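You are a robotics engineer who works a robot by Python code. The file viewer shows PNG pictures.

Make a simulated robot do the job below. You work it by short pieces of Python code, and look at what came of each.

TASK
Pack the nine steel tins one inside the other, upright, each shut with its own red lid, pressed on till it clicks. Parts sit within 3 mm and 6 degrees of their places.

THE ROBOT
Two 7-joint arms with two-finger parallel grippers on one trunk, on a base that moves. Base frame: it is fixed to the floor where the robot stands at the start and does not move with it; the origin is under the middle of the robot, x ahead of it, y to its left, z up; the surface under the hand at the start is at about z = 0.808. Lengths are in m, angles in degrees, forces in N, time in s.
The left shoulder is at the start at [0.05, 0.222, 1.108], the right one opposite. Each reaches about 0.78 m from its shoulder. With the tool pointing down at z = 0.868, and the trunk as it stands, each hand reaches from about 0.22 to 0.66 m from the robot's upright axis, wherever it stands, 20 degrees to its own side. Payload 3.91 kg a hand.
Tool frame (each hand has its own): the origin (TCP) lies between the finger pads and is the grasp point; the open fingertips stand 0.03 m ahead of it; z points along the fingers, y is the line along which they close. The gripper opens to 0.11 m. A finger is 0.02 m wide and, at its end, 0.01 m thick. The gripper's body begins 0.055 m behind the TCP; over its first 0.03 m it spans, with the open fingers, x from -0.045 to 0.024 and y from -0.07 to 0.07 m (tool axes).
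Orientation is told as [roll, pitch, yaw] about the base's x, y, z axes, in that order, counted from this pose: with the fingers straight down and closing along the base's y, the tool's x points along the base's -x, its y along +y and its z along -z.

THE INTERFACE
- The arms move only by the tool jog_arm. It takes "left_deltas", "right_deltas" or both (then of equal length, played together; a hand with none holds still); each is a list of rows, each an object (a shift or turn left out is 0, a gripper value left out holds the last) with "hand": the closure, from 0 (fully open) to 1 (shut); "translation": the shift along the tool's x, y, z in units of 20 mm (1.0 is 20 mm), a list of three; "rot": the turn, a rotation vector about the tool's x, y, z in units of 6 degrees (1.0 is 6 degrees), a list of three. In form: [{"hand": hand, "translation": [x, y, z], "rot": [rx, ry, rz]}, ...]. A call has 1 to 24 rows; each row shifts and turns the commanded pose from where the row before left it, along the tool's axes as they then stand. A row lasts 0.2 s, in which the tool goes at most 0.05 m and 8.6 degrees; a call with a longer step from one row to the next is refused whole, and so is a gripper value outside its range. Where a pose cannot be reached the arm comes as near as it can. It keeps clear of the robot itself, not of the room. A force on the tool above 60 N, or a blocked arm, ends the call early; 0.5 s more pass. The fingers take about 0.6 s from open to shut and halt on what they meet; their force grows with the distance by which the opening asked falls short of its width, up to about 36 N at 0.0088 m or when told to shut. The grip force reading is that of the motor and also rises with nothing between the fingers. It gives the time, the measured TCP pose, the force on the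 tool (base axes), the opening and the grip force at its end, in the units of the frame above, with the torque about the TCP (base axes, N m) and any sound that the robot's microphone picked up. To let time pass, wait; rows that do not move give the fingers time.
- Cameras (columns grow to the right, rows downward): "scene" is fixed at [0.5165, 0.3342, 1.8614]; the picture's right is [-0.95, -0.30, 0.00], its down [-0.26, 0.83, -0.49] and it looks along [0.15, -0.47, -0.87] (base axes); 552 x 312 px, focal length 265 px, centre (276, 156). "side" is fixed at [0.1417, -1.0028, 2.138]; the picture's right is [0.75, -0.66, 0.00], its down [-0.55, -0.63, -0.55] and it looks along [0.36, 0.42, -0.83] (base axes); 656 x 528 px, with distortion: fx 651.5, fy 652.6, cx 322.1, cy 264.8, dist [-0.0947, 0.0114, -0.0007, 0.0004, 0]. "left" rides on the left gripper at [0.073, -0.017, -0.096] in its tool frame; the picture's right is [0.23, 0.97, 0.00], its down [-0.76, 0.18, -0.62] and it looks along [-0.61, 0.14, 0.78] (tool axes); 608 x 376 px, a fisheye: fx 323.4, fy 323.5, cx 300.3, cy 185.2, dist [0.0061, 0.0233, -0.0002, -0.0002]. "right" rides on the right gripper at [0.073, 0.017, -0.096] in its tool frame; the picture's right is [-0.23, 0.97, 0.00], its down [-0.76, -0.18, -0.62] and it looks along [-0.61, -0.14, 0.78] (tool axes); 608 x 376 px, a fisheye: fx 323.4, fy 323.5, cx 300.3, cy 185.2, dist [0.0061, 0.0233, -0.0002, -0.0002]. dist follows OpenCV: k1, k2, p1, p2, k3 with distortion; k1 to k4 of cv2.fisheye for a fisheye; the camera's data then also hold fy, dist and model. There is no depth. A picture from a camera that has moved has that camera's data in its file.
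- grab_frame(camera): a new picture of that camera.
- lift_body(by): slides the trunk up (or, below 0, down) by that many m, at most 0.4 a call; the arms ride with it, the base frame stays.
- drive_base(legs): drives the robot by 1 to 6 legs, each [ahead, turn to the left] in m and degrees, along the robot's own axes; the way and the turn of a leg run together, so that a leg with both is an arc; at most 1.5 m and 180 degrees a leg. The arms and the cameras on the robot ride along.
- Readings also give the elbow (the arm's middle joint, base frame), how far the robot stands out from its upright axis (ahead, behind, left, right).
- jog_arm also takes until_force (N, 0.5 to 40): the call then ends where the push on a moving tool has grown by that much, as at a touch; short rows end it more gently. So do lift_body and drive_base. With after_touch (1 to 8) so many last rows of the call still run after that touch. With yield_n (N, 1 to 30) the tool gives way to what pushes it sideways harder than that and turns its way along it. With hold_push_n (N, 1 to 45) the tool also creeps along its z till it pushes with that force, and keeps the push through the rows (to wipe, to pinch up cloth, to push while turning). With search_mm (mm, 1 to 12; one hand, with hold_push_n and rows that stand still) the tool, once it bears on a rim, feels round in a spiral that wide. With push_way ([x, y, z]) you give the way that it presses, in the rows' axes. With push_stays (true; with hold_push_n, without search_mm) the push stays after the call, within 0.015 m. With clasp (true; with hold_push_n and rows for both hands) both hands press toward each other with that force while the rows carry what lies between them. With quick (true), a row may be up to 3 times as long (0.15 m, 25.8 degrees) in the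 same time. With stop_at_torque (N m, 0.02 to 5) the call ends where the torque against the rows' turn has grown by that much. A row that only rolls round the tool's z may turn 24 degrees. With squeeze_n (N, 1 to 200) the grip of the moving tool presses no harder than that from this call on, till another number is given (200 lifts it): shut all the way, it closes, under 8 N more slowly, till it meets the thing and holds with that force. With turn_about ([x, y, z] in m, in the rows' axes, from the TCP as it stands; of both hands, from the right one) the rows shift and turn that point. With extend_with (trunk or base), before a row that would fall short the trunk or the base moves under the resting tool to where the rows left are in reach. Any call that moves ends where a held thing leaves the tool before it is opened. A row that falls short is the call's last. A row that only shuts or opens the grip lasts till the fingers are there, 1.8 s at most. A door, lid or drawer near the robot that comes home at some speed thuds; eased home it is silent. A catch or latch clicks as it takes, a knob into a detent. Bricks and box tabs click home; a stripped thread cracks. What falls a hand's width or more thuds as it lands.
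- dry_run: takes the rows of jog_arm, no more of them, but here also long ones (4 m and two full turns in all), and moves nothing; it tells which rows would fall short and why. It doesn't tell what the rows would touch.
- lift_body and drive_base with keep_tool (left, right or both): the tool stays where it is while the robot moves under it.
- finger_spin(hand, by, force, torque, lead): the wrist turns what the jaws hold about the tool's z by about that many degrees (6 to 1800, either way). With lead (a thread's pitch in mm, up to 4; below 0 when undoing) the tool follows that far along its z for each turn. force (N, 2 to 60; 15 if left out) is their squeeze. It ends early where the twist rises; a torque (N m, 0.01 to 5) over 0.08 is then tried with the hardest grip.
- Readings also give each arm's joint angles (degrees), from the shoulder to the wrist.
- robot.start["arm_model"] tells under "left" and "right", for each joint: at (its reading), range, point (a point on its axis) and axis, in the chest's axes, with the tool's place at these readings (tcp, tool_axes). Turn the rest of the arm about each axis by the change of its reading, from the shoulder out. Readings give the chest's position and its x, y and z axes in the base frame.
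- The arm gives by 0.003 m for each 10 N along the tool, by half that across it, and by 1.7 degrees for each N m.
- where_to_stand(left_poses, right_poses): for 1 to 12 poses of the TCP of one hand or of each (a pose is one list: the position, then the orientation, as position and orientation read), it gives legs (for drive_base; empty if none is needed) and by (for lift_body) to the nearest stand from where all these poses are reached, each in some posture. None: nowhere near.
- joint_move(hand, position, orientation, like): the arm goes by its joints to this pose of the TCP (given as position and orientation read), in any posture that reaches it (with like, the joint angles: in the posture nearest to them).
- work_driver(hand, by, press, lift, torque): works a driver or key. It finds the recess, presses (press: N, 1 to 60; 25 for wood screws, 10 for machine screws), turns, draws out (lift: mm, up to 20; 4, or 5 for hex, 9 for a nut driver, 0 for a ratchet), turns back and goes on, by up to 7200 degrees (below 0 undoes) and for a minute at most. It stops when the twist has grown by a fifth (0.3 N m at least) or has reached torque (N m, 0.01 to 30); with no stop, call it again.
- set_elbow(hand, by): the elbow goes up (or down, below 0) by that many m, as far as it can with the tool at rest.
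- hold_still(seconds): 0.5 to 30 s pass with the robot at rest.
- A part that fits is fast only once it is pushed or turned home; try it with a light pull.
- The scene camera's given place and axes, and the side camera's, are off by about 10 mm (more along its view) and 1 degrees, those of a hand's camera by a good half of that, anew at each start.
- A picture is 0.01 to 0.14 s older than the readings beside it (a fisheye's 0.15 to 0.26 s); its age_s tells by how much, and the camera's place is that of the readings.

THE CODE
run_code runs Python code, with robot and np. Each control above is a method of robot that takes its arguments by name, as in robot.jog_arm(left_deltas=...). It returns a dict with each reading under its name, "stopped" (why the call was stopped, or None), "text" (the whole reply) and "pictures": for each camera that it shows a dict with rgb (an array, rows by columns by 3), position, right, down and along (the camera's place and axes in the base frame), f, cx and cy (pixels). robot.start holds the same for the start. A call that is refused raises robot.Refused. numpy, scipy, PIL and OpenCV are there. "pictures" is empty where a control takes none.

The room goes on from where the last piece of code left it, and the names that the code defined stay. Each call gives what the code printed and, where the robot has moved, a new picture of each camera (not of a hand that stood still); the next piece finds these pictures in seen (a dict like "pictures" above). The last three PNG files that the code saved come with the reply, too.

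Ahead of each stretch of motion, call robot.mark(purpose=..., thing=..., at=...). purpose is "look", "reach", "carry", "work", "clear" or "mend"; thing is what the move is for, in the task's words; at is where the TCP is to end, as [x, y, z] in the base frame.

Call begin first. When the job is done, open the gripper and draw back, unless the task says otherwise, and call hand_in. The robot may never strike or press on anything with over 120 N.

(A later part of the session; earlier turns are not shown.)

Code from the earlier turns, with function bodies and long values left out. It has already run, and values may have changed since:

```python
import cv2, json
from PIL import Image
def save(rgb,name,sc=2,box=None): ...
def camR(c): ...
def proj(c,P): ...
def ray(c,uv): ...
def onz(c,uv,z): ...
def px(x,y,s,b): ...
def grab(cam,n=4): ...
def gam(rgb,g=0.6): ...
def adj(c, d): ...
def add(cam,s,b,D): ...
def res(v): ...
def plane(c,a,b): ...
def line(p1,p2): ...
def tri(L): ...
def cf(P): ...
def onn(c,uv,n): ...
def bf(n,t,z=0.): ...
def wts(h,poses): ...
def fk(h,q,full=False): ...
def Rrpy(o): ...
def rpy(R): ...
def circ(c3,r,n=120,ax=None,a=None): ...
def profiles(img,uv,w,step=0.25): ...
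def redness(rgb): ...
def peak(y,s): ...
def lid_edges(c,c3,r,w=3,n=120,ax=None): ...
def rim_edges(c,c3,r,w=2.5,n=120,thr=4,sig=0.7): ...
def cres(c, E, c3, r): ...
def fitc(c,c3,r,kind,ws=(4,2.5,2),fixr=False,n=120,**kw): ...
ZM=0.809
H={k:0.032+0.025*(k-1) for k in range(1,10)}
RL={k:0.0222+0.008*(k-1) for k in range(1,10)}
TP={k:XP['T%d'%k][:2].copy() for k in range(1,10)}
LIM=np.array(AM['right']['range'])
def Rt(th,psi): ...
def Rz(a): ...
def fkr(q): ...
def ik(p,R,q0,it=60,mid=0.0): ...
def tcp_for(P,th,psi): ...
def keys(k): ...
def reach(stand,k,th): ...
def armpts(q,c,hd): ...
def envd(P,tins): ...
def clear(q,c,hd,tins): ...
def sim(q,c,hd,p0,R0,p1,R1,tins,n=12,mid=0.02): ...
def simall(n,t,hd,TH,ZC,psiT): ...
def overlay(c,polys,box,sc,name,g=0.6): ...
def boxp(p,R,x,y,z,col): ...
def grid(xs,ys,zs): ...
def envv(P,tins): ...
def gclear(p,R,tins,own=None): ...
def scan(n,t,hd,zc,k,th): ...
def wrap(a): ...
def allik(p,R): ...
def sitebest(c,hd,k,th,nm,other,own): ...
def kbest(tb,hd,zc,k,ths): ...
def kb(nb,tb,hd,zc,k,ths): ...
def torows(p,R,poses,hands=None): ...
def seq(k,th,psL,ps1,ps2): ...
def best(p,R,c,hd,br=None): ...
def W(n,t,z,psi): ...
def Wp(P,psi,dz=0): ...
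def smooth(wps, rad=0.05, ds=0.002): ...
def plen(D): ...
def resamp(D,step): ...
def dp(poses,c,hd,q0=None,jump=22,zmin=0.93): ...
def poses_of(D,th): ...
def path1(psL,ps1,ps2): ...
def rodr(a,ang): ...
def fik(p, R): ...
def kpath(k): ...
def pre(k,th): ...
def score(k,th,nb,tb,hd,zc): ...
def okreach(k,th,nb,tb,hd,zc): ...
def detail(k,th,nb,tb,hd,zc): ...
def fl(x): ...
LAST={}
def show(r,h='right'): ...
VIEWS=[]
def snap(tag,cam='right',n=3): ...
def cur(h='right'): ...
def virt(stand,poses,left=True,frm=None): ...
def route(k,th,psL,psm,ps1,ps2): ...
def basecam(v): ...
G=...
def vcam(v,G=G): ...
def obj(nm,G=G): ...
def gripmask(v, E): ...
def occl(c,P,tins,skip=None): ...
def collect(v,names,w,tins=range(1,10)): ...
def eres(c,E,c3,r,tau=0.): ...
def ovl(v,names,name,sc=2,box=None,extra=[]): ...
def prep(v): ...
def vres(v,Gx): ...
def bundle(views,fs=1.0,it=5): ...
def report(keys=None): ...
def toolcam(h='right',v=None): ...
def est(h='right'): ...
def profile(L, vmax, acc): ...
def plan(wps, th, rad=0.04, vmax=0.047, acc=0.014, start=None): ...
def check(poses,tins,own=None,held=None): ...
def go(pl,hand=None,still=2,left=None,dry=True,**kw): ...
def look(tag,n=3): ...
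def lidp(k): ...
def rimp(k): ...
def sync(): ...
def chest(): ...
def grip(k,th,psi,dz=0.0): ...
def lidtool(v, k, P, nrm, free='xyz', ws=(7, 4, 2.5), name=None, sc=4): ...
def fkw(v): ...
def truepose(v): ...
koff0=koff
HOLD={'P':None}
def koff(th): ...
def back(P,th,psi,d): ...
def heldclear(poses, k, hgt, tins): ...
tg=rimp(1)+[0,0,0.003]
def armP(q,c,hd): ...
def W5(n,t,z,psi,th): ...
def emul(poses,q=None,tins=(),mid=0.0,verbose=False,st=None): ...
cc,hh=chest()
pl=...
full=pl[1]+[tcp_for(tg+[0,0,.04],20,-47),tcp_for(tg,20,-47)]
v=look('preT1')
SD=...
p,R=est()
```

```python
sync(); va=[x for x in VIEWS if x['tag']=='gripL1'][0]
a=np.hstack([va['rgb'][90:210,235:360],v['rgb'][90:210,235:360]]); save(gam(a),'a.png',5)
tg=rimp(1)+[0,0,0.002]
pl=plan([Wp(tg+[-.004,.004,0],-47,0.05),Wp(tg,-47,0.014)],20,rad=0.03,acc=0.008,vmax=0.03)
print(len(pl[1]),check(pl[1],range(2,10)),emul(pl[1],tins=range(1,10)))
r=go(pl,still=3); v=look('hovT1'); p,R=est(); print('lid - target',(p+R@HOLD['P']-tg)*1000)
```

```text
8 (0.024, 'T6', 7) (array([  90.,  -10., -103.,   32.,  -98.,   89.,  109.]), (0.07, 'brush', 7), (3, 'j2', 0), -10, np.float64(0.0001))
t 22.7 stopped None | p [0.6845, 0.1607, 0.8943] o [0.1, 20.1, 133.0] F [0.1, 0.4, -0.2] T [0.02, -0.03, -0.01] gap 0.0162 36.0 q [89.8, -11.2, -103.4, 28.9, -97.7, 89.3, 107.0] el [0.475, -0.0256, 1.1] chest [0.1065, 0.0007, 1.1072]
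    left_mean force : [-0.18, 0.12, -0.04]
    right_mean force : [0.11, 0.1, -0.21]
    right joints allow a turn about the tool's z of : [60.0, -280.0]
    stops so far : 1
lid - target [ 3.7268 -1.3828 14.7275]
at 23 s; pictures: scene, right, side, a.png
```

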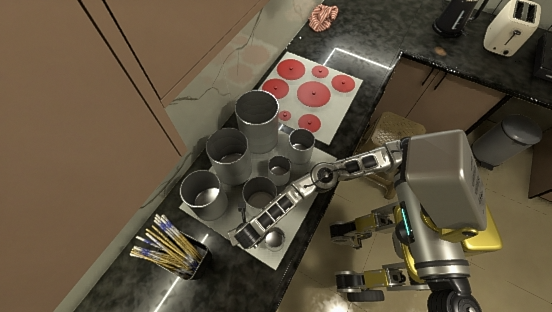

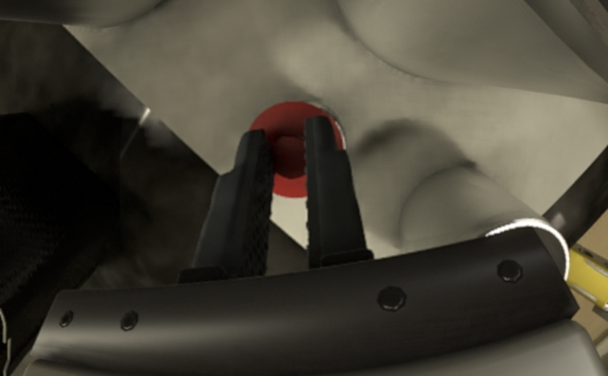

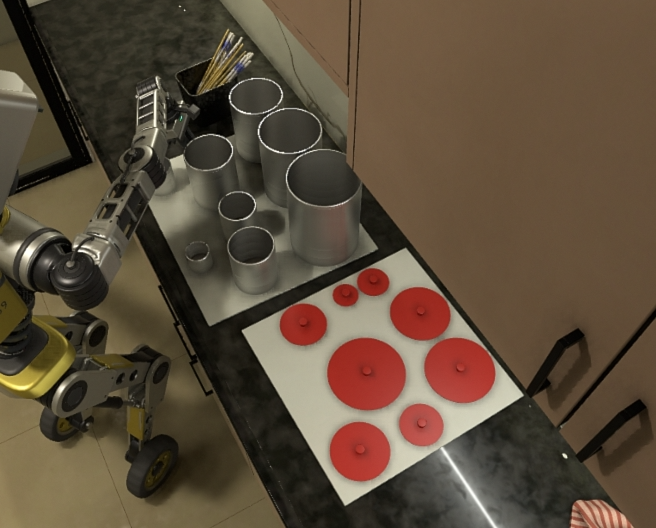

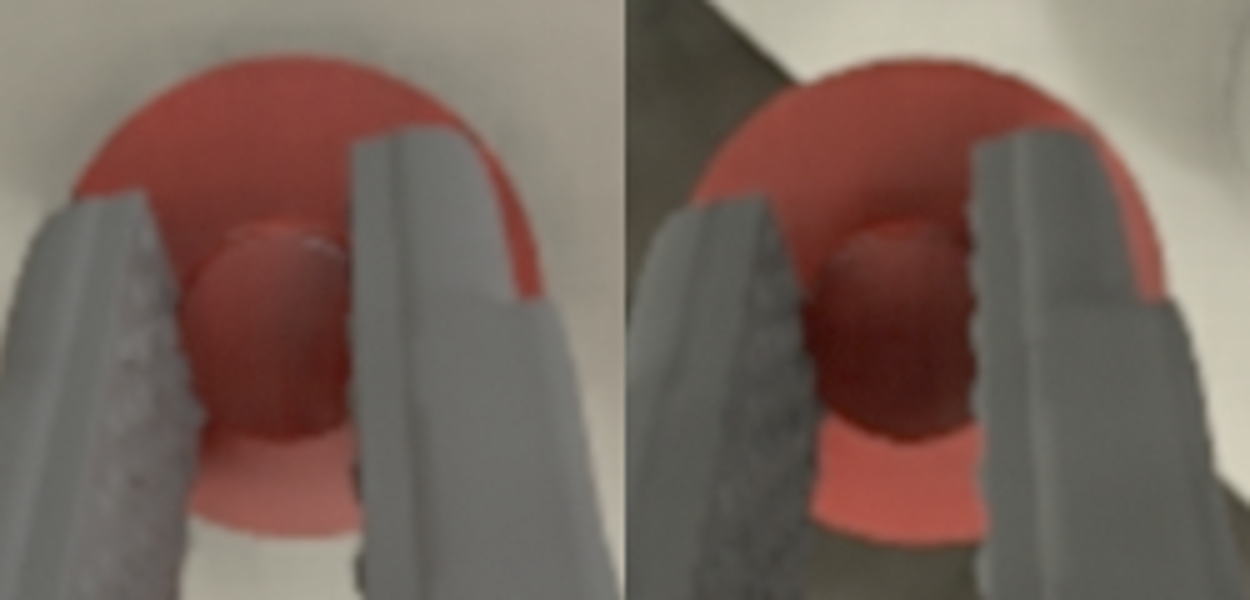

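```python
v['E']={}; ovl(v,['T1','T3'],'a.png',3,(220,70,600,300),extra=[(circ(np.r_[G['T%d'%k],ZM],RL[k]-0.0013),(255,255,0)) for k in (3,6)])
ovl(v,['T1'],'b.png',9,(235,85,365,215));
```

```text
at 23 s; pictures: a.png, b.png
```

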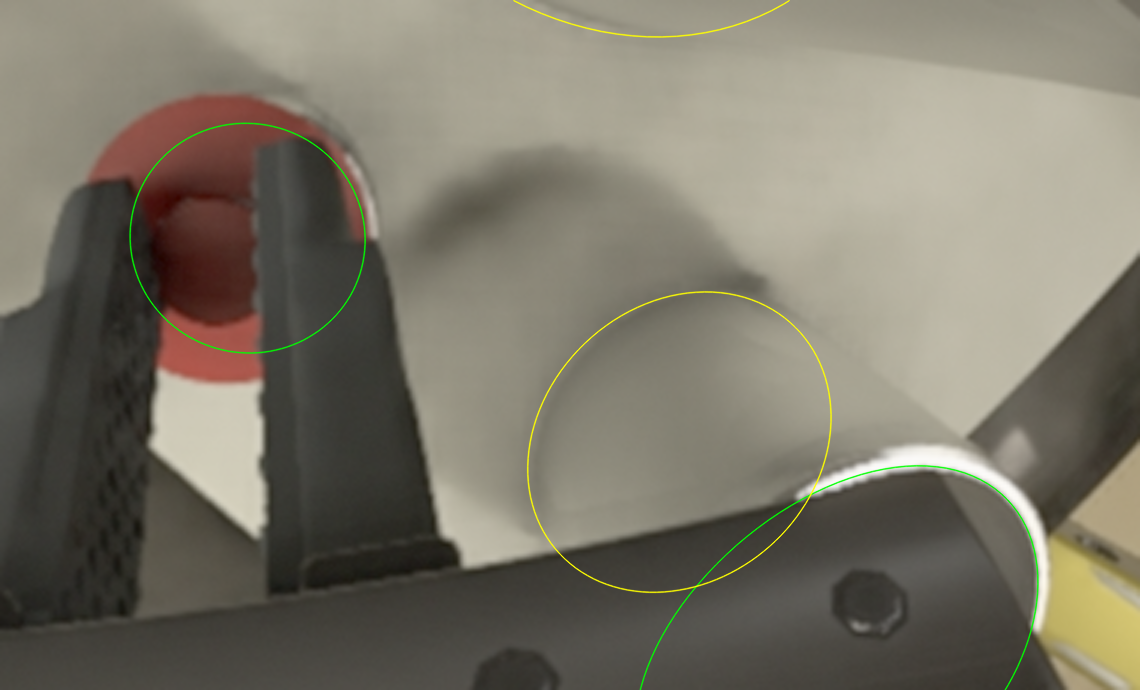

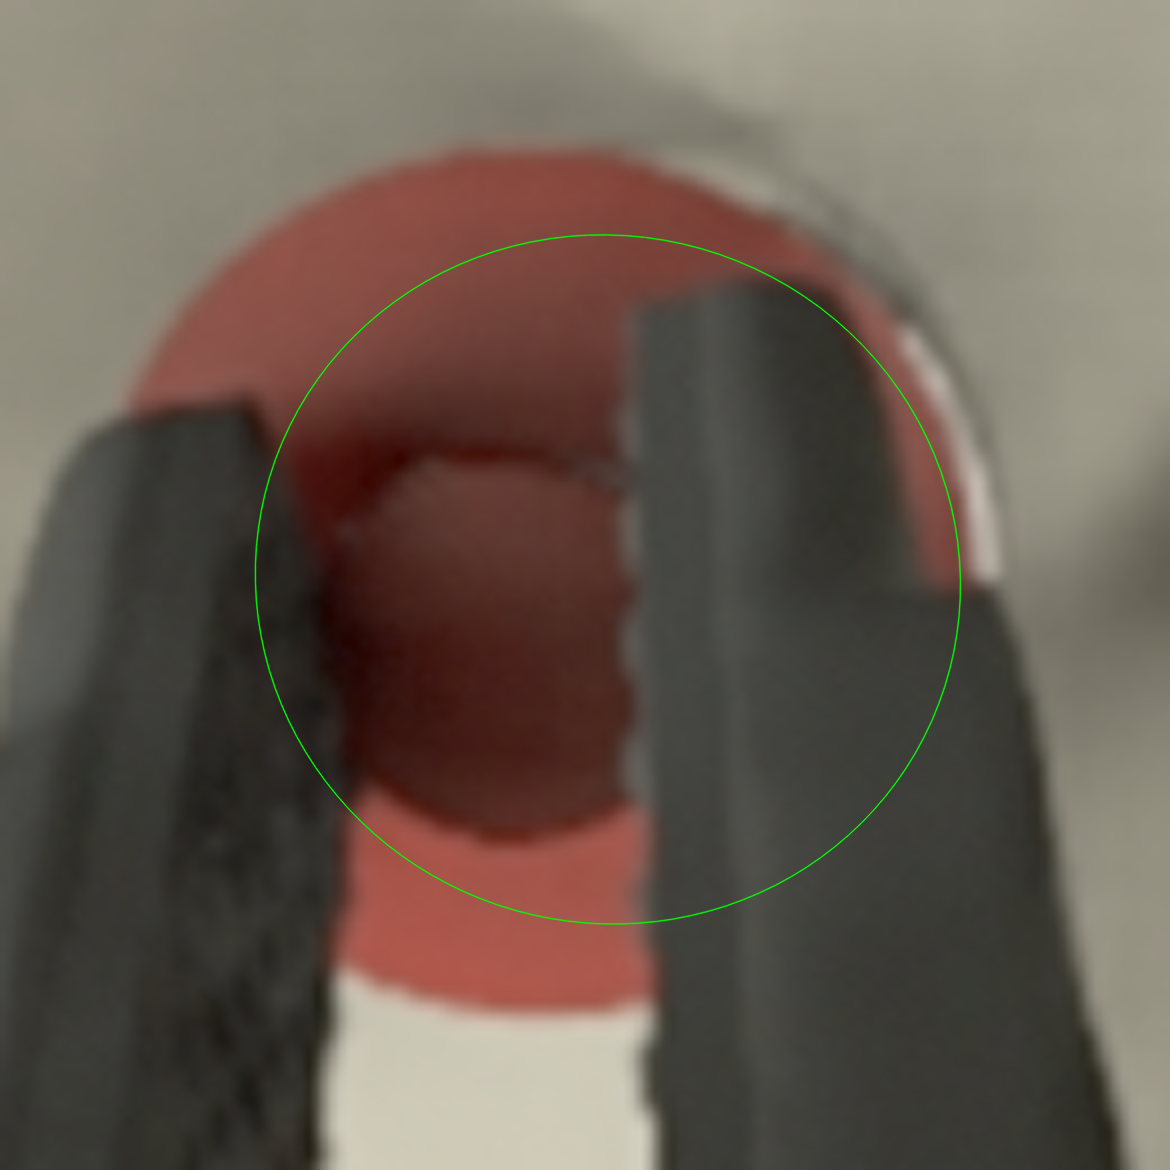

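```python
def wrows(deltas,R=None,hands=None):
    R=est()[1] if R is None else R
    rows=[{'translation':fl(R.T@np.array(d,float)/0.02)} for d in deltas]
    if hands is not None:
        for r_,h_ in zip(rows,hands):
            if h_ is not None: r_['hand']=float(h_)
    return rows
def jog(rows,**kw):
    r=robot.jog_arm(right_deltas=rows,**kw); LAST['view']=None; show(r); return r
p,R=est(); e=tg-(p+R@HOLD['P']); print(e)
d=[[e[0]*.6,e[1]*.6,-.001],[e[0]*.4,e[1]*.4,-.002]]+[[0,0,-.002]]*10
robot.mark(purpose='work',thing='lid of the smallest tin',at=fl(p+e))
r=jog(wrows(d),until_force=14); v=look('press1'); p,R=est(); print('lid - target',(p+R@HOLD['P']-tg)*1000)
```

```text
[-0.0037  0.0014 -0.0147]
t 25.7 stopped stopped in row 12 (right hand): the force on the tool changed by as much as was asked; the commanded pose now lies on the row's line, as far along as the tool got | p [0.6781, 0.1635, 0.8798] o [0.1, 20.2, 133.0] F [-0.4, 0.6, 3.7] T [0.01, 0.01, 0.0] gap 0.0162 35.9 q [88.6, -10.6, -103.8, 30.7, -98.2, 88.3, 108.7] el [0.4751, -0.0274, 1.0941] chest [0.1062, 0.0006, 1.107]
    right joints allow a turn about the tool's z of : [60.0, -280.0]
    heard : snap
    stops so far : 1
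    stopped in row 12 (right hand) : the force on the tool changed by as much as was asked; the commanded pose now lies on the row's line, as far along as the tool got
lid - target [-0.901   0.7478  0.6304]
at 26 s; pictures: scene, right, side
```

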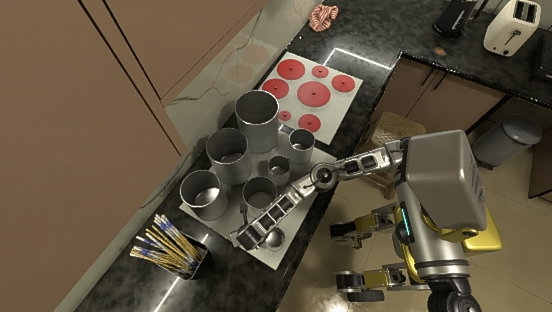

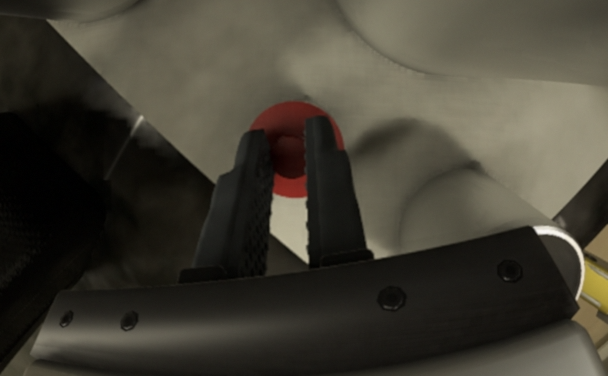

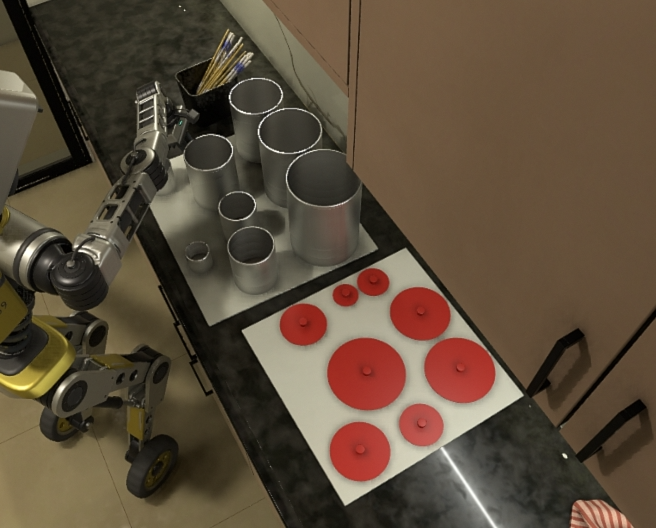

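```python
HB=0.0035 # guess: floor thickness of a tin
def stackh(k): return rimp(k)[2]+0.002-ZM
p,R=est(); P1=p+R@HOLD['P']
for ps in (-80,-65,-50,-30):
    ab=np.r_[G['T2'],rimp(2)[2]+stackh(1)+0.012]; inn=np.r_[G['T2'],ZM+HB+stackh(1)]
    pl=plan([Wp(P1,-47,0.11),W(.545,.20,.962,(ps-47)/2),back(ab,20,ps,0.05)],20,rad=0.05,acc=0.012,vmax=0.04)
    full=pl[1]+[tcp_for(ab,20,ps),tcp_for((ab+inn)/2,20,ps),tcp_for(inn,20,ps)]
    print(ps,len(pl[1]),check(full,range(3,10)),heldclear(pl[1],1,stackh(1),range(2,10)),emul(full,tins=range(2,10)),robot.dry_run(right_deltas=torows(*pl[0],full))['text'])
```

```text
-80 13 (0.026, 'T6', 0) (0.006, 6, 5) (array([ 129.,   33., -147.,  126.,  -80.,   66.,  172.]), (0.071, 'brush', 0), (0, 'j3', 15), 52, np.float64(0.0017)) every row is in reach
-65 14 (0.026, 'T6', 0) (0.006, 6, 5) (array([  95.,   53., -106.,  130., -102.,   98.,  162.]), (0.071, 'brush', 0), (6, 'j6', 11), 54, np.float64(0.0001)) every row is in reach
-50 14 (0.026, 'T6', 0) (0.006, 6, 5) (array([  95.,   55., -107.,  134., -107.,   96.,  149.]), (0.071, 'brush', 0), (8, 'j6', 11), 56, np.float64(0.0001)) every row is in reach
-30 14 (0.026, 'T6', 0) (0.006, 6, 5) (array([  95.,   59., -107.,  139., -113.,   92.,  130.]), (0.071, 'brush', 0), (4, 'j4', 13), 61, np.float64(0.0001)) every row is in reach
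at 26 s; pictures: scene, side
```

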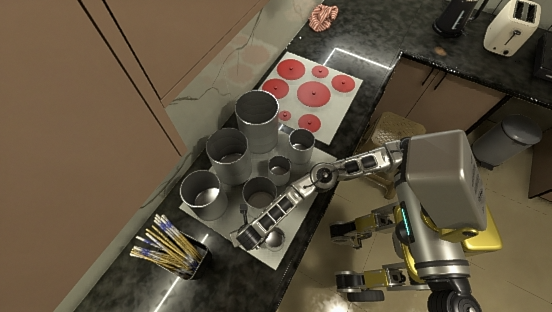

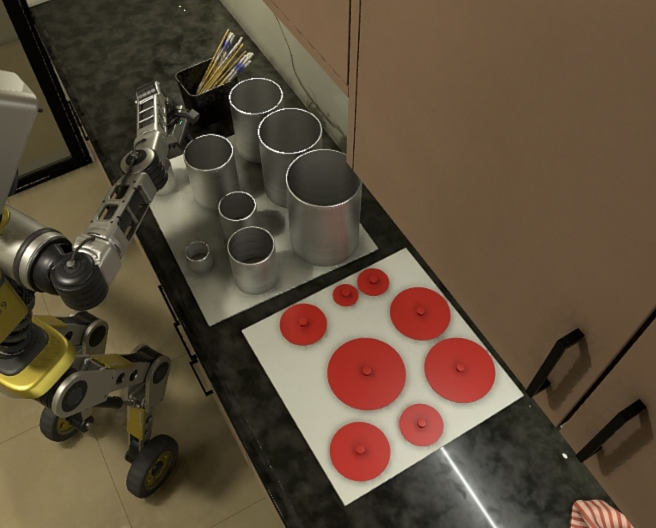

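```python
ps=-47
pl=plan([Wp(P1,-47,0.112),W(.535,.265,.958,-47),W(.505,.13,.96,-47),back(ab,20,ps,0.055)],20,rad=0.05,acc=0.012,vmax=0.04)
full=pl[1]+[tcp_for(ab,20,ps),tcp_for((ab+inn)/2,20,ps),tcp_for(inn,20,ps)]
hc=heldclear(pl[1],1,stackh(1),range(2,10)); print(len(pl[1]),check(full,range(3,10)),hc,emul(full,tins=range(2,10)))
if hc[0]>0.015:
    robot.mark(purpose='carry',thing='smallest tin, shut',at=fl(full[-1][0]))
    r=go(pl,still=3); v=look('preT2'); print('target',pl[1][-1][0],est()[0])
    vl=grab('left'); save(gam(vl['rgb'][::-1,::-1]),'a.png',4,(250,80,520,290))
```

```text
14 (0.026, 'T6', 0) (0.029, 3, 4) (array([  94.,   56., -106.,  135., -108.,   96.,  146.]), (0.071, 'brush', 0), (7, 'j6', 13), 57, np.float64(0.0001))
t 29.2 stopped None | p [0.4866, -0.104, 1.0015] o [0.0, 19.8, 132.7] F [0.3, -0.1, -0.2] T [-0.01, 0.0, -0.01] gap 0.0162 36.3 q [118.6, 51.9, -103.0, 134.2, -81.8, 101.6, 145.4] el [0.4672, -0.3457, 1.1998] chest [0.1065, 0.0006, 1.1076]
    left_mean force : [-0.12, 0.17, 0.21]
    right_mean force : [-0.09, -0.06, -0.14]
    right joints allow a turn about the tool's z of : [30.0, -310.0]
    stops so far : 1
target [ 0.4872 -0.1047  1.0004] [ 0.4856 -0.1037  1.0008]
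at 29 s; pictures: scene, right, side, a.png
```

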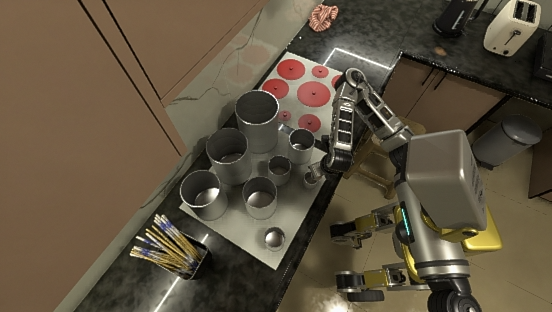

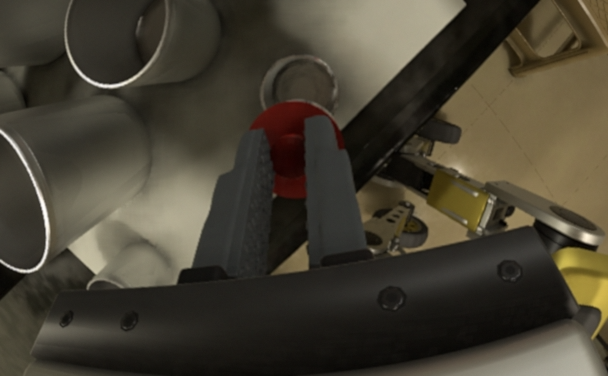

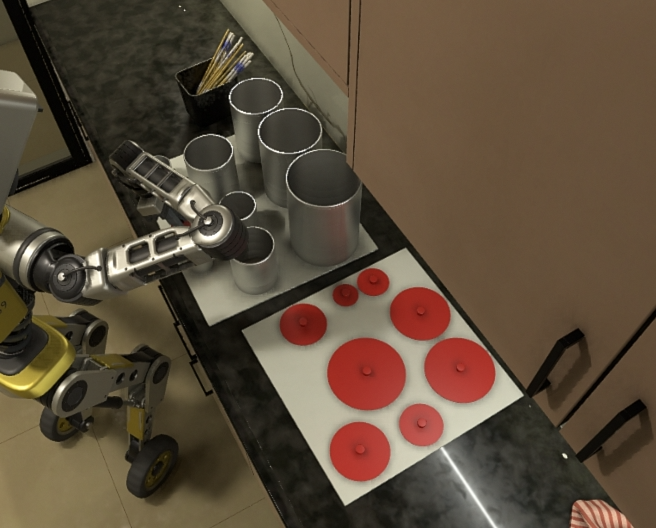

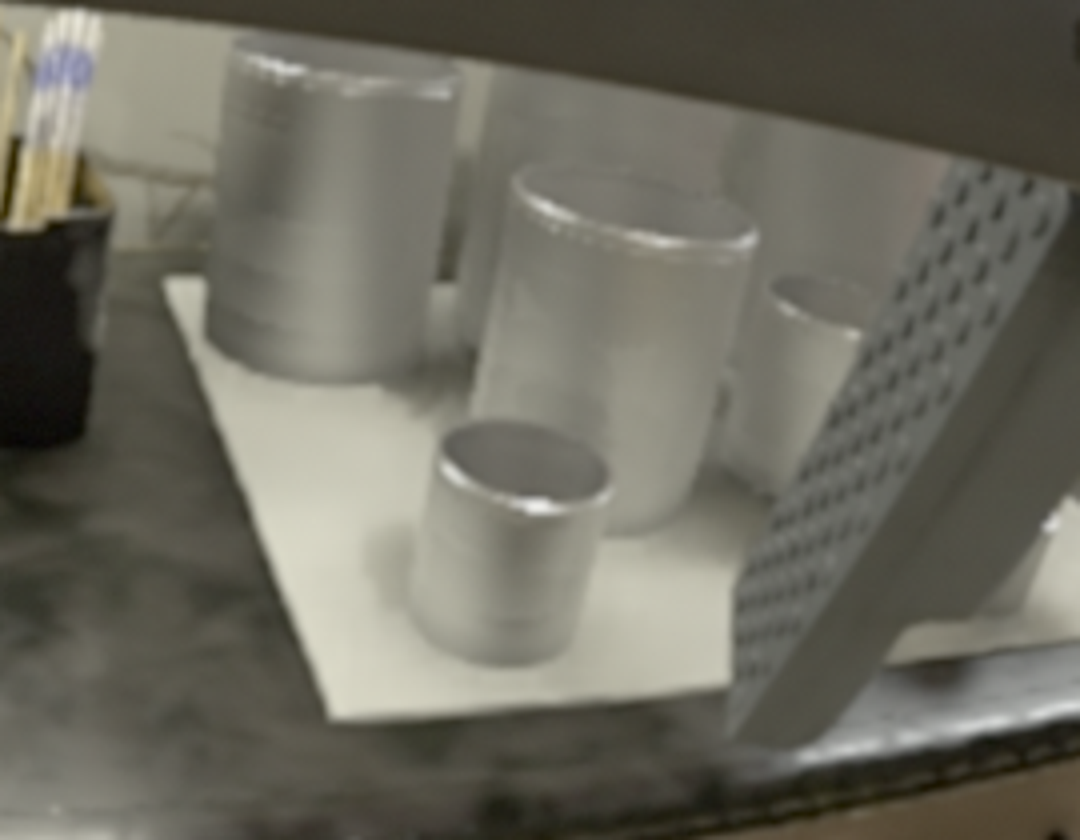

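```python
def heldmask(v,E,k,hgt):
    c=toolcam(); up=v['Rt'].T@[0,0,1.]; m=np.zeros((376,608),np.uint8); P=HOLD['P']
    cv2.fillConvexPoly(m,cv2.convexHull(proj(c,np.vstack([circ(P-up*z,RL[k]+0.0015,60,up) for z in (0,hgt)])).astype(np.int32)),1)
    m=cv2.dilate(m,np.ones((5,5),np.uint8)); I=np.clip(np.round(E).astype(int),0,[607,375]); return m[I[:,1],I[:,0]]==0
def addview(v,names,tins,held=None,ws=(5,2.5)):
    for w in ws:
        collect(v,names,w,tins)
        if held:
            v['E']={k:E[heldmask(v,E,*held)] for k,E in v['E'].items()}; v['E']={k:E for k,E in v['E'].items() if len(E)>8}
        globals()['SD']=bundle(VIEWS,it=3)
    print(v['tag'],{k:len(e) for k,e in v['E'].items()},(G['v%d'%id(v)]*1000).round(1),round(np.sqrt(np.median(vres(v,G)**2)),2))
    for k in names: print(k,(G[k]*1000).round(2),(SD[k]*1000).round(2))
    sync()
addview(v,['T2','T4','T6'],range(2,10),(1,stackh(1)))
ovl(v,['T2','T4','T6'],'a.png',3,(0,0,400,290)); ovl(v,['T2'],'b.png',9,(245,40,360,150));
```

```text
Traceback (most recent call last):
  File "code49", line 15, in <module>
    addview(v,['T2','T4','T6'],range(2,10),(1,stackh(1)))
    ~~~~~~~^^^^^^^^^^^^^^^^^^^^^^^^^^^^^^^^^^^^^^^^^^^^^^
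  File "code49", line 11, in addview
    globals()['SD']=bundle(VIEWS,it=3)
                    ~~~~~~^^^^^^^^^^^^
  File "code33", line 20, in bundle
    prep(v)
    ~~~~^^^
  File "code33", line 4, in prep
    for nm,E in v['E'].items():
                ~^^^^^
KeyError: 'E'
at 29 s; pictures: none, as the robot has not moved
```

```python
_bundle=bundle
def bundle(views,**kw): return _bundle([v for v in views if v.get('E')],**kw)
addview(v,['T2','T4','T6'],range(2,10),(1,stackh(1)))
ovl(v,['T2','T4','T6'],'a.png',3,(0,0,400,290)); ovl(v,['T2'],'b.png',9,(245,40,360,150));
```

```text
preT2 {'T2': 34, 'T4': 72, 'T6': 55} [ 0.2  0.3 -0.1 -1.3 -0.6  0.7] 0.21
T2 [ 503.43 -121.8 ] [0.53 0.43]
T4 [ 639.17 -111.69] [0.5  0.42]
T6 [667.8   35.63] [0.54 0.47]
at 29 s; pictures: a.png, b.png
```

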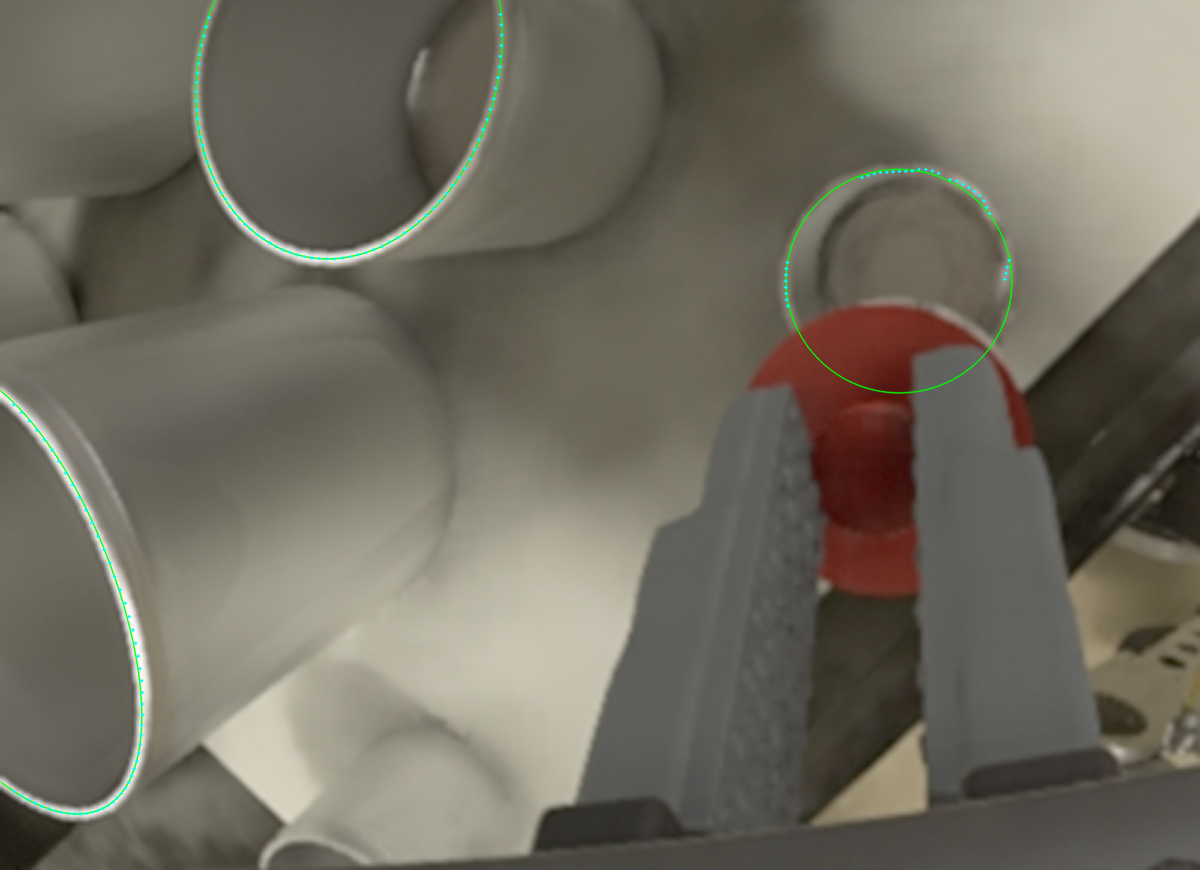

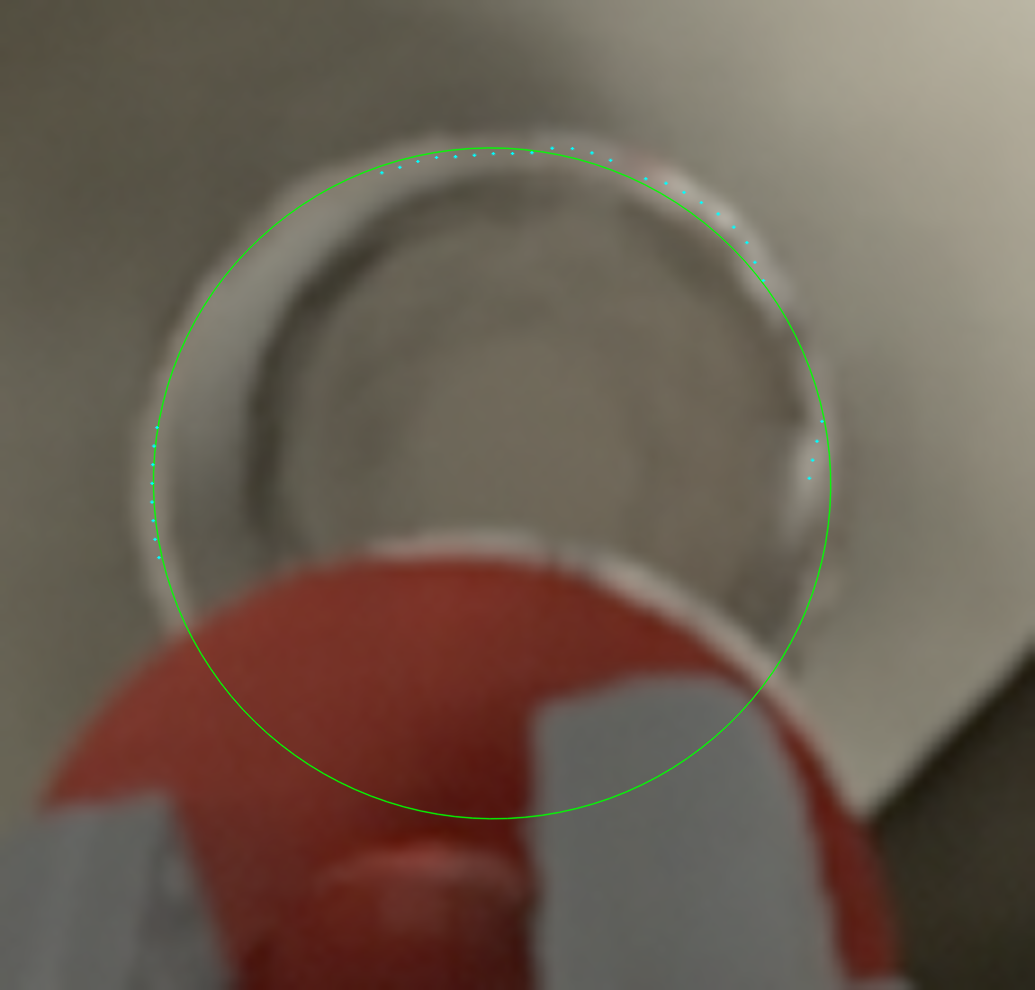

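```python
def knob(): p,R=est(); return p+R@HOLD['P']
ab=np.r_[G['T2'],rimp(2)[2]+stackh(1)+0.006]; inn=np.r_[G['T2'],ZM+HB+stackh(1)]
pl=plan([Wp(ab,ps,0.02),Wp(ab,ps)],20,rad=0.02,acc=0.008,vmax=0.03)
r=go(pl,still=2); v=look('abT2'); e=ab-knob(); print('err',e*1000)
def lower(target,ps,th,force=3,extra=0.006,step=0.005):
    e=target-knob(); L=-e[2]+extra; n=int(np.ceil((L-0.016)/step)); 
    if n>16: step=(L-0.016)/16; n=16
    d=[[0,0,-(L-0.016)/n] for _ in range(n)]+[[0,0,-0.002]]*8; d=np.array(d,float); d[0,:2]=e[:2]*0.7; d[1,:2]=e[:2]*0.3
    return jog(wrows(d),until_force=force)
if np.linalg.norm(e[:2])<0.004:
    r=lower(inn,ps,20); v=look('inT2'); print('knob - target',(knob()-inn)*1000)
    v['E']={}; ovl(v,['T2'],'a.png',7,(215,65,385,235))
```

```text
t 30.7 stopped None | p [0.5012, -0.1205, 0.9418] o [-0.2, 20.4, 133.1] F [0.4, -0.3, 0.0] T [0.0, -0.04, 0.01] gap 0.0162 36.7 q [110.4, 55.6, -109.2, 135.5, -95.8, 96.8, 144.0] el [0.4711, -0.3596, 1.1657] chest [0.1065, 0.0006, 1.1076]
    left_mean force : [0.32, -0.23, 0.21]
    right_mean force : [0.48, -0.02, -0.41]
    right joints allow a turn about the tool's z of : [30.0, -310.0]
    stops so far : 1
err [-1.0292  1.8416  1.425 ]
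t 34.5 stopped stopped in row 17 (right hand): the force on the tool changed by as much as was asked; the commanded pose now lies on the row's line, as far along as the tool got | p [0.5004, -0.1185, 0.8842] o [-0.2, 20.4, 133.1] F [0.5, 0.7, 1.0] T [-0.04, 0.0, -0.01] gap 0.0162 36.4 q [102.8, 53.7, -114.9, 134.9, -106.3, 91.5, 147.8] el [0.4773, -0.3461, 1.1406] chest [0.1048, 0.0013, 1.1072]
    right joints allow a turn about the tool's z of : [20.0, -320.0]
    stops so far : 1
    stopped in row 17 (right hand) : the force on the tool changed by as much as was asked; the commanded pose now lies on the row's line, as far along as the tool got
knob - target [-0.7353  0.8626  1.1541]
at 35 s; pictures: scene, right, side, a.png
```

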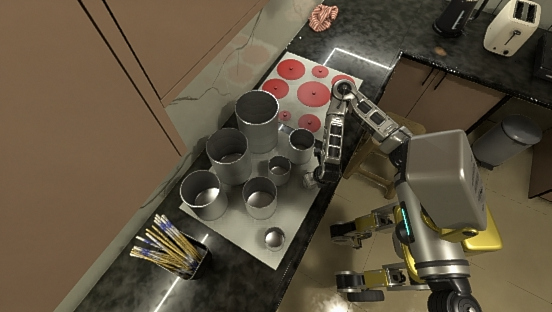

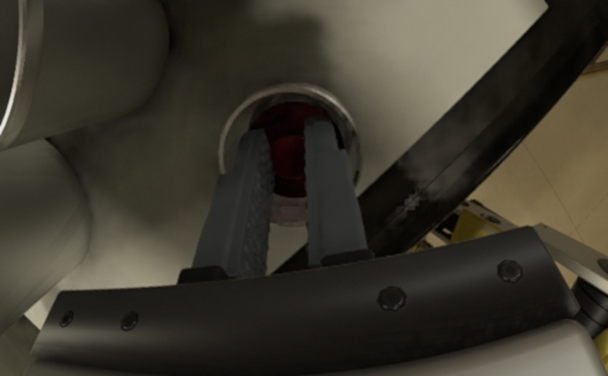

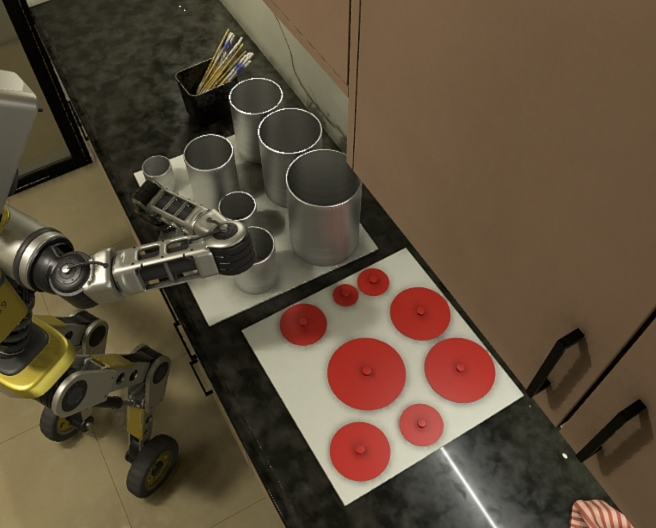

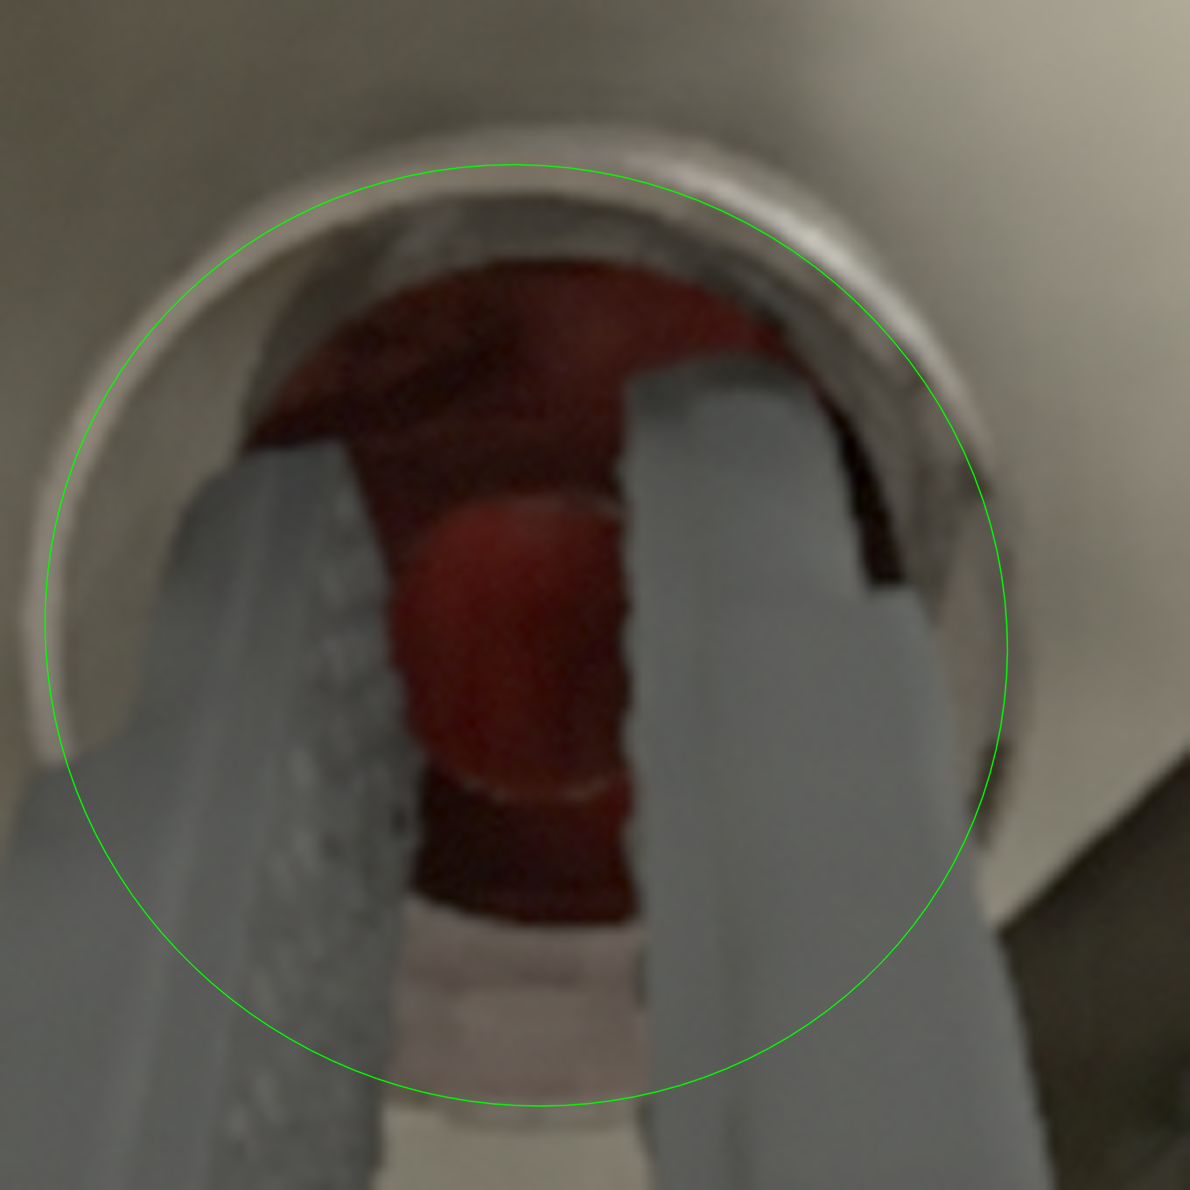

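```python
HB=0.0046; K1=knob(); HOLD['P']=None
def dry(poses,start=None):
    st=start or est(); P=poses if len(poses)<=24 else [poses[int(i)] for i in np.linspace(0,len(poses)-1,25)[1:].round()]
    return robot.dry_run(right_deltas=torows(*st,P))['text'][:170]
p,R=est(); P0_=p+R@koff(20)
for nt,psm,psL in [(0.62,-35,-20),(0.66,-20,-10),(0.68,-35,-20),(0.68,0,0),(0.58,-50,-25)]:
    pl=plan([Wp(P0_,-47,0.10),W(nt-.04,-.08,.975,psm),W(nt+.02,-.23,.975,psm),Wp(lidp(2),psL,0.06),Wp(lidp(2),psL,0.022)],20,rad=0.05,acc=0.014)
    e1=emul(pl[1],tins=range(2,10))
    pl2=plan([Wp(lidp(2),psL,0.09),W(nt+.02,-.23,.985,psm),W(nt-.04,-.08,.985,psm),Wp(rimp(2),-47,0.09),Wp(rimp(2),-47,0.0)],20,rad=0.05,start=pl[1][-1])
    print(nt,psm,len(pl[1]),check(pl[1],range(3,10)),e1,'\n   ',emul(pl2[1],e1[0],tins=range(2,10)),dry(pl[1]+pl2[1]))
```

```text
0.62 -35 14 (0.031, 'T9', 13) (array([ 110.,   85., -122.,   81.,  -99.,   62.,   39.]), (0.058, 'T9', 13), (8, 'j4', 0), 99, np.float64(0.0001)) 
    (array([ 108.,   54., -117.,  135., -102.,   91.,  147.]), (0.059, 'T9', 0), (8, 'j4', 12), 98, np.float64(0.0001)) every row is in reach
0.66 -20 15 (0.033, 'T9', 12) (array([ 109.,   86., -121.,   80.,  -95.,   60.,   26.]), (0.069, 'T9', 14), (8, 'j4', 0), 97, np.float64(0.0)) 
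    (array([ 108.,   54., -116.,  135., -102.,   91.,  147.]), (0.07, 'T9', 0), (8, 'j4', 12), 96, np.float64(0.0001)) every row is in reach
0.68 -35 14 (0.028, 'T9', 10) (array([ 108.,   85., -120.,   81.,  -99.,   62.,   39.]), (0.058, 'T9', 13), (8, 'j4', 0), 91, np.float64(0.0001)) 
    (array([ 107.,   54., -115.,  135., -102.,   92.,  147.]), (0.059, 'T9', 0), (8, 'j4', 12), 91, np.float64(0.0001)) every row is in reach
0.68 0 17 (0.038, 'T9', 16) (array([ 108.,   87., -120.,   79.,  -91.,   59.,   12.]), (0.078, 'T9', 16), (8, 'j4', 0), 96, np.float64(0.0)) 
    (array([ 107.,   54., -116.,  135., -102.,   91.,  147.]), (0.08, 'T9', 0), (8, 'j4', 14), 96, np.float64(0.0001)) every row is in reach
0.58 -50 15 (0.03, 'T9', 14) (array([ 110.,   84., -123.,   81., -100.,   63.,   45.]), (0.052, 'T9', 14), (3, 'j6', 6), 101, np.float64(0.0001)) 
    (array([ 109.,   53., -118.,  135., -102.,   90.,  147.]), (0.054, 'T9', 0), (1, 'j6', 7), 99, np.float64(0.0001)) every row is in reach
at 35 s; pictures: scene, side
```

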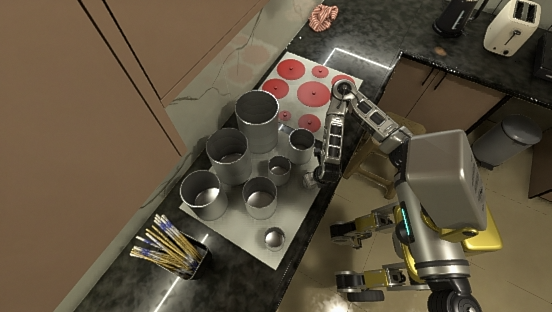

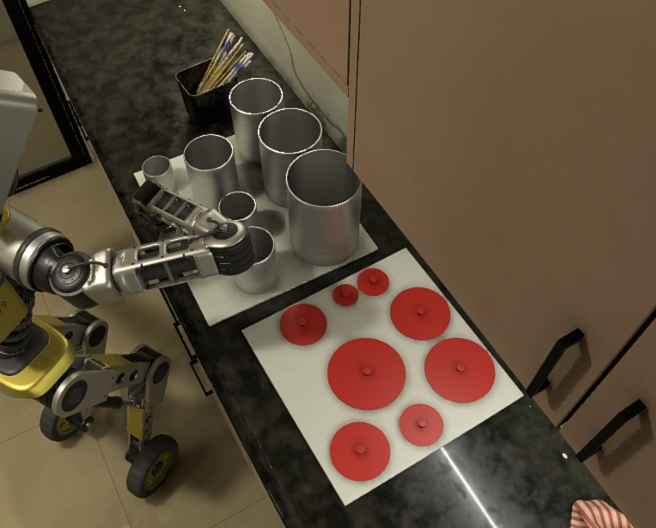

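```python
def tipclear(poses,tins,r=0.03):
    o=(9,)
    for i,(p,R) in enumerate(poses):
        P=p+R@koff0(np.degrees(np.arccos(-R[2,2])))
        for j in tins:
            d=np.linalg.norm(P[:2]-TP[j])-r-RL[j]; dz=P[2]-ZM-H[j]; o=min(o,(round(float(max(d,dz) if min(d,dz)<0 else np.hypot(d,dz)),3),j,i))
    return o
def release_go(pl,k,knext,gap0=0.79,still=3,nopen=4):
    (p,R),poses=pl; n=len(poses); hands=[gap0]*nopen+list(np.linspace(gap0,0.67,3)[1:])+[0.67]*n
    rows=[{'hand':gap0},{'translation':[0,0,0]}]+torows(p,R,poses,hands[:n]); rows+=[{'translation':[0,0,0]} for _ in range(min(still,24-len(rows)))]
    t=robot.dry_run(right_deltas=rows)['text']
    if 'short' in t: print('DRY',t); return None
    robot.mark(purpose='clear',thing='tin %d, shut'%k,at=fl(p)); robot.jog_arm(right_deltas=rows[:1])
    robot.mark(purpose='reach',thing='lid of tin %d (from the smallest)'%knext,at=fl(poses[-1][0]))
    return jog(rows[2:])
pl=plan([Wp(P0_,-47,0.105),W(.62,-.08,.978,-20),W(.68,-.23,.975,-20),Wp(lidp(2),-10,0.06),Wp(lidp(2),-10,0.022)],20,rad=0.05,acc=0.014)
tc=tipclear(pl[1],range(3,10)); print(len(pl[1]),check(pl[1],range(3,10)),tc)
if tc[0]>0.015:
    r=release_go(pl,1,2); v=look('preL2'); print('err',(est()[0]-pl[1][-1][0])*1000)
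    addview(v,['L2','L3','L7','L9','L5'],range(2,10))
    vs=grab('side',5); vc=grab('scene',5)
    def fixcam(nm,vv): c=adj(vv,G[nm]); c['rgb']=vv['rgb']; return c
    pl_=[(circ(*obj('T2')),(0,255,0)),(circ(np.r_[G['T2'],K1[2]],RL[1]),(0,255,255))]
    a=overlay(fixcam('side',vs),pl_,(175,232,220,277),14,None); b=overlay(fixcam('scene',vc),pl_,(296,163,326,193),21,None); Image.fromarray(np.hstack([a,b])).save('a.png')
```

```text
15 (0.033, 'T9', 12) (0.023, 5, 4)
t 38.8 stopped None | p [0.703, -0.4277, 0.8732] o [-0.1, 19.8, 169.7] F [0.2, -0.2, -0.5] T [0.03, -0.01, -0.01] gap 0.0364 0.1 q [103.4, 86.4, -115.1, 80.4, -95.8, 60.6, 26.2] el [0.3609, -0.4583, 1.1109] chest [0.1049, 0.0013, 1.1071]
    left_mean force : [0.37, -0.01, -0.05]
    right_mean force : [0.14, 0.32, -0.48]
    right joints allow a turn about the tool's z of : [140.0, -190.0]
    stops so far : 1
err [-0.8509 -0.146  -2.2658]
preL2 {'L2': 65, 'L3': 57, 'L9': 36} [ 0.1 -0.3  0.4 -0.4 -0.  -0.3] 0.19
L2 [ 709.31 -427.73] [0.44 0.39]
L3 [ 783.66 -444.18] [0.47 0.43]
L7 [ 806.88 -579.41] [0.53 0.51]
L9 [ 608.94 -607.17] [0.5  0.45]
L5 [ 583.35 -421.2 ] [0.43 0.35]
at 39 s; pictures: scene, right, side, a.png
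```

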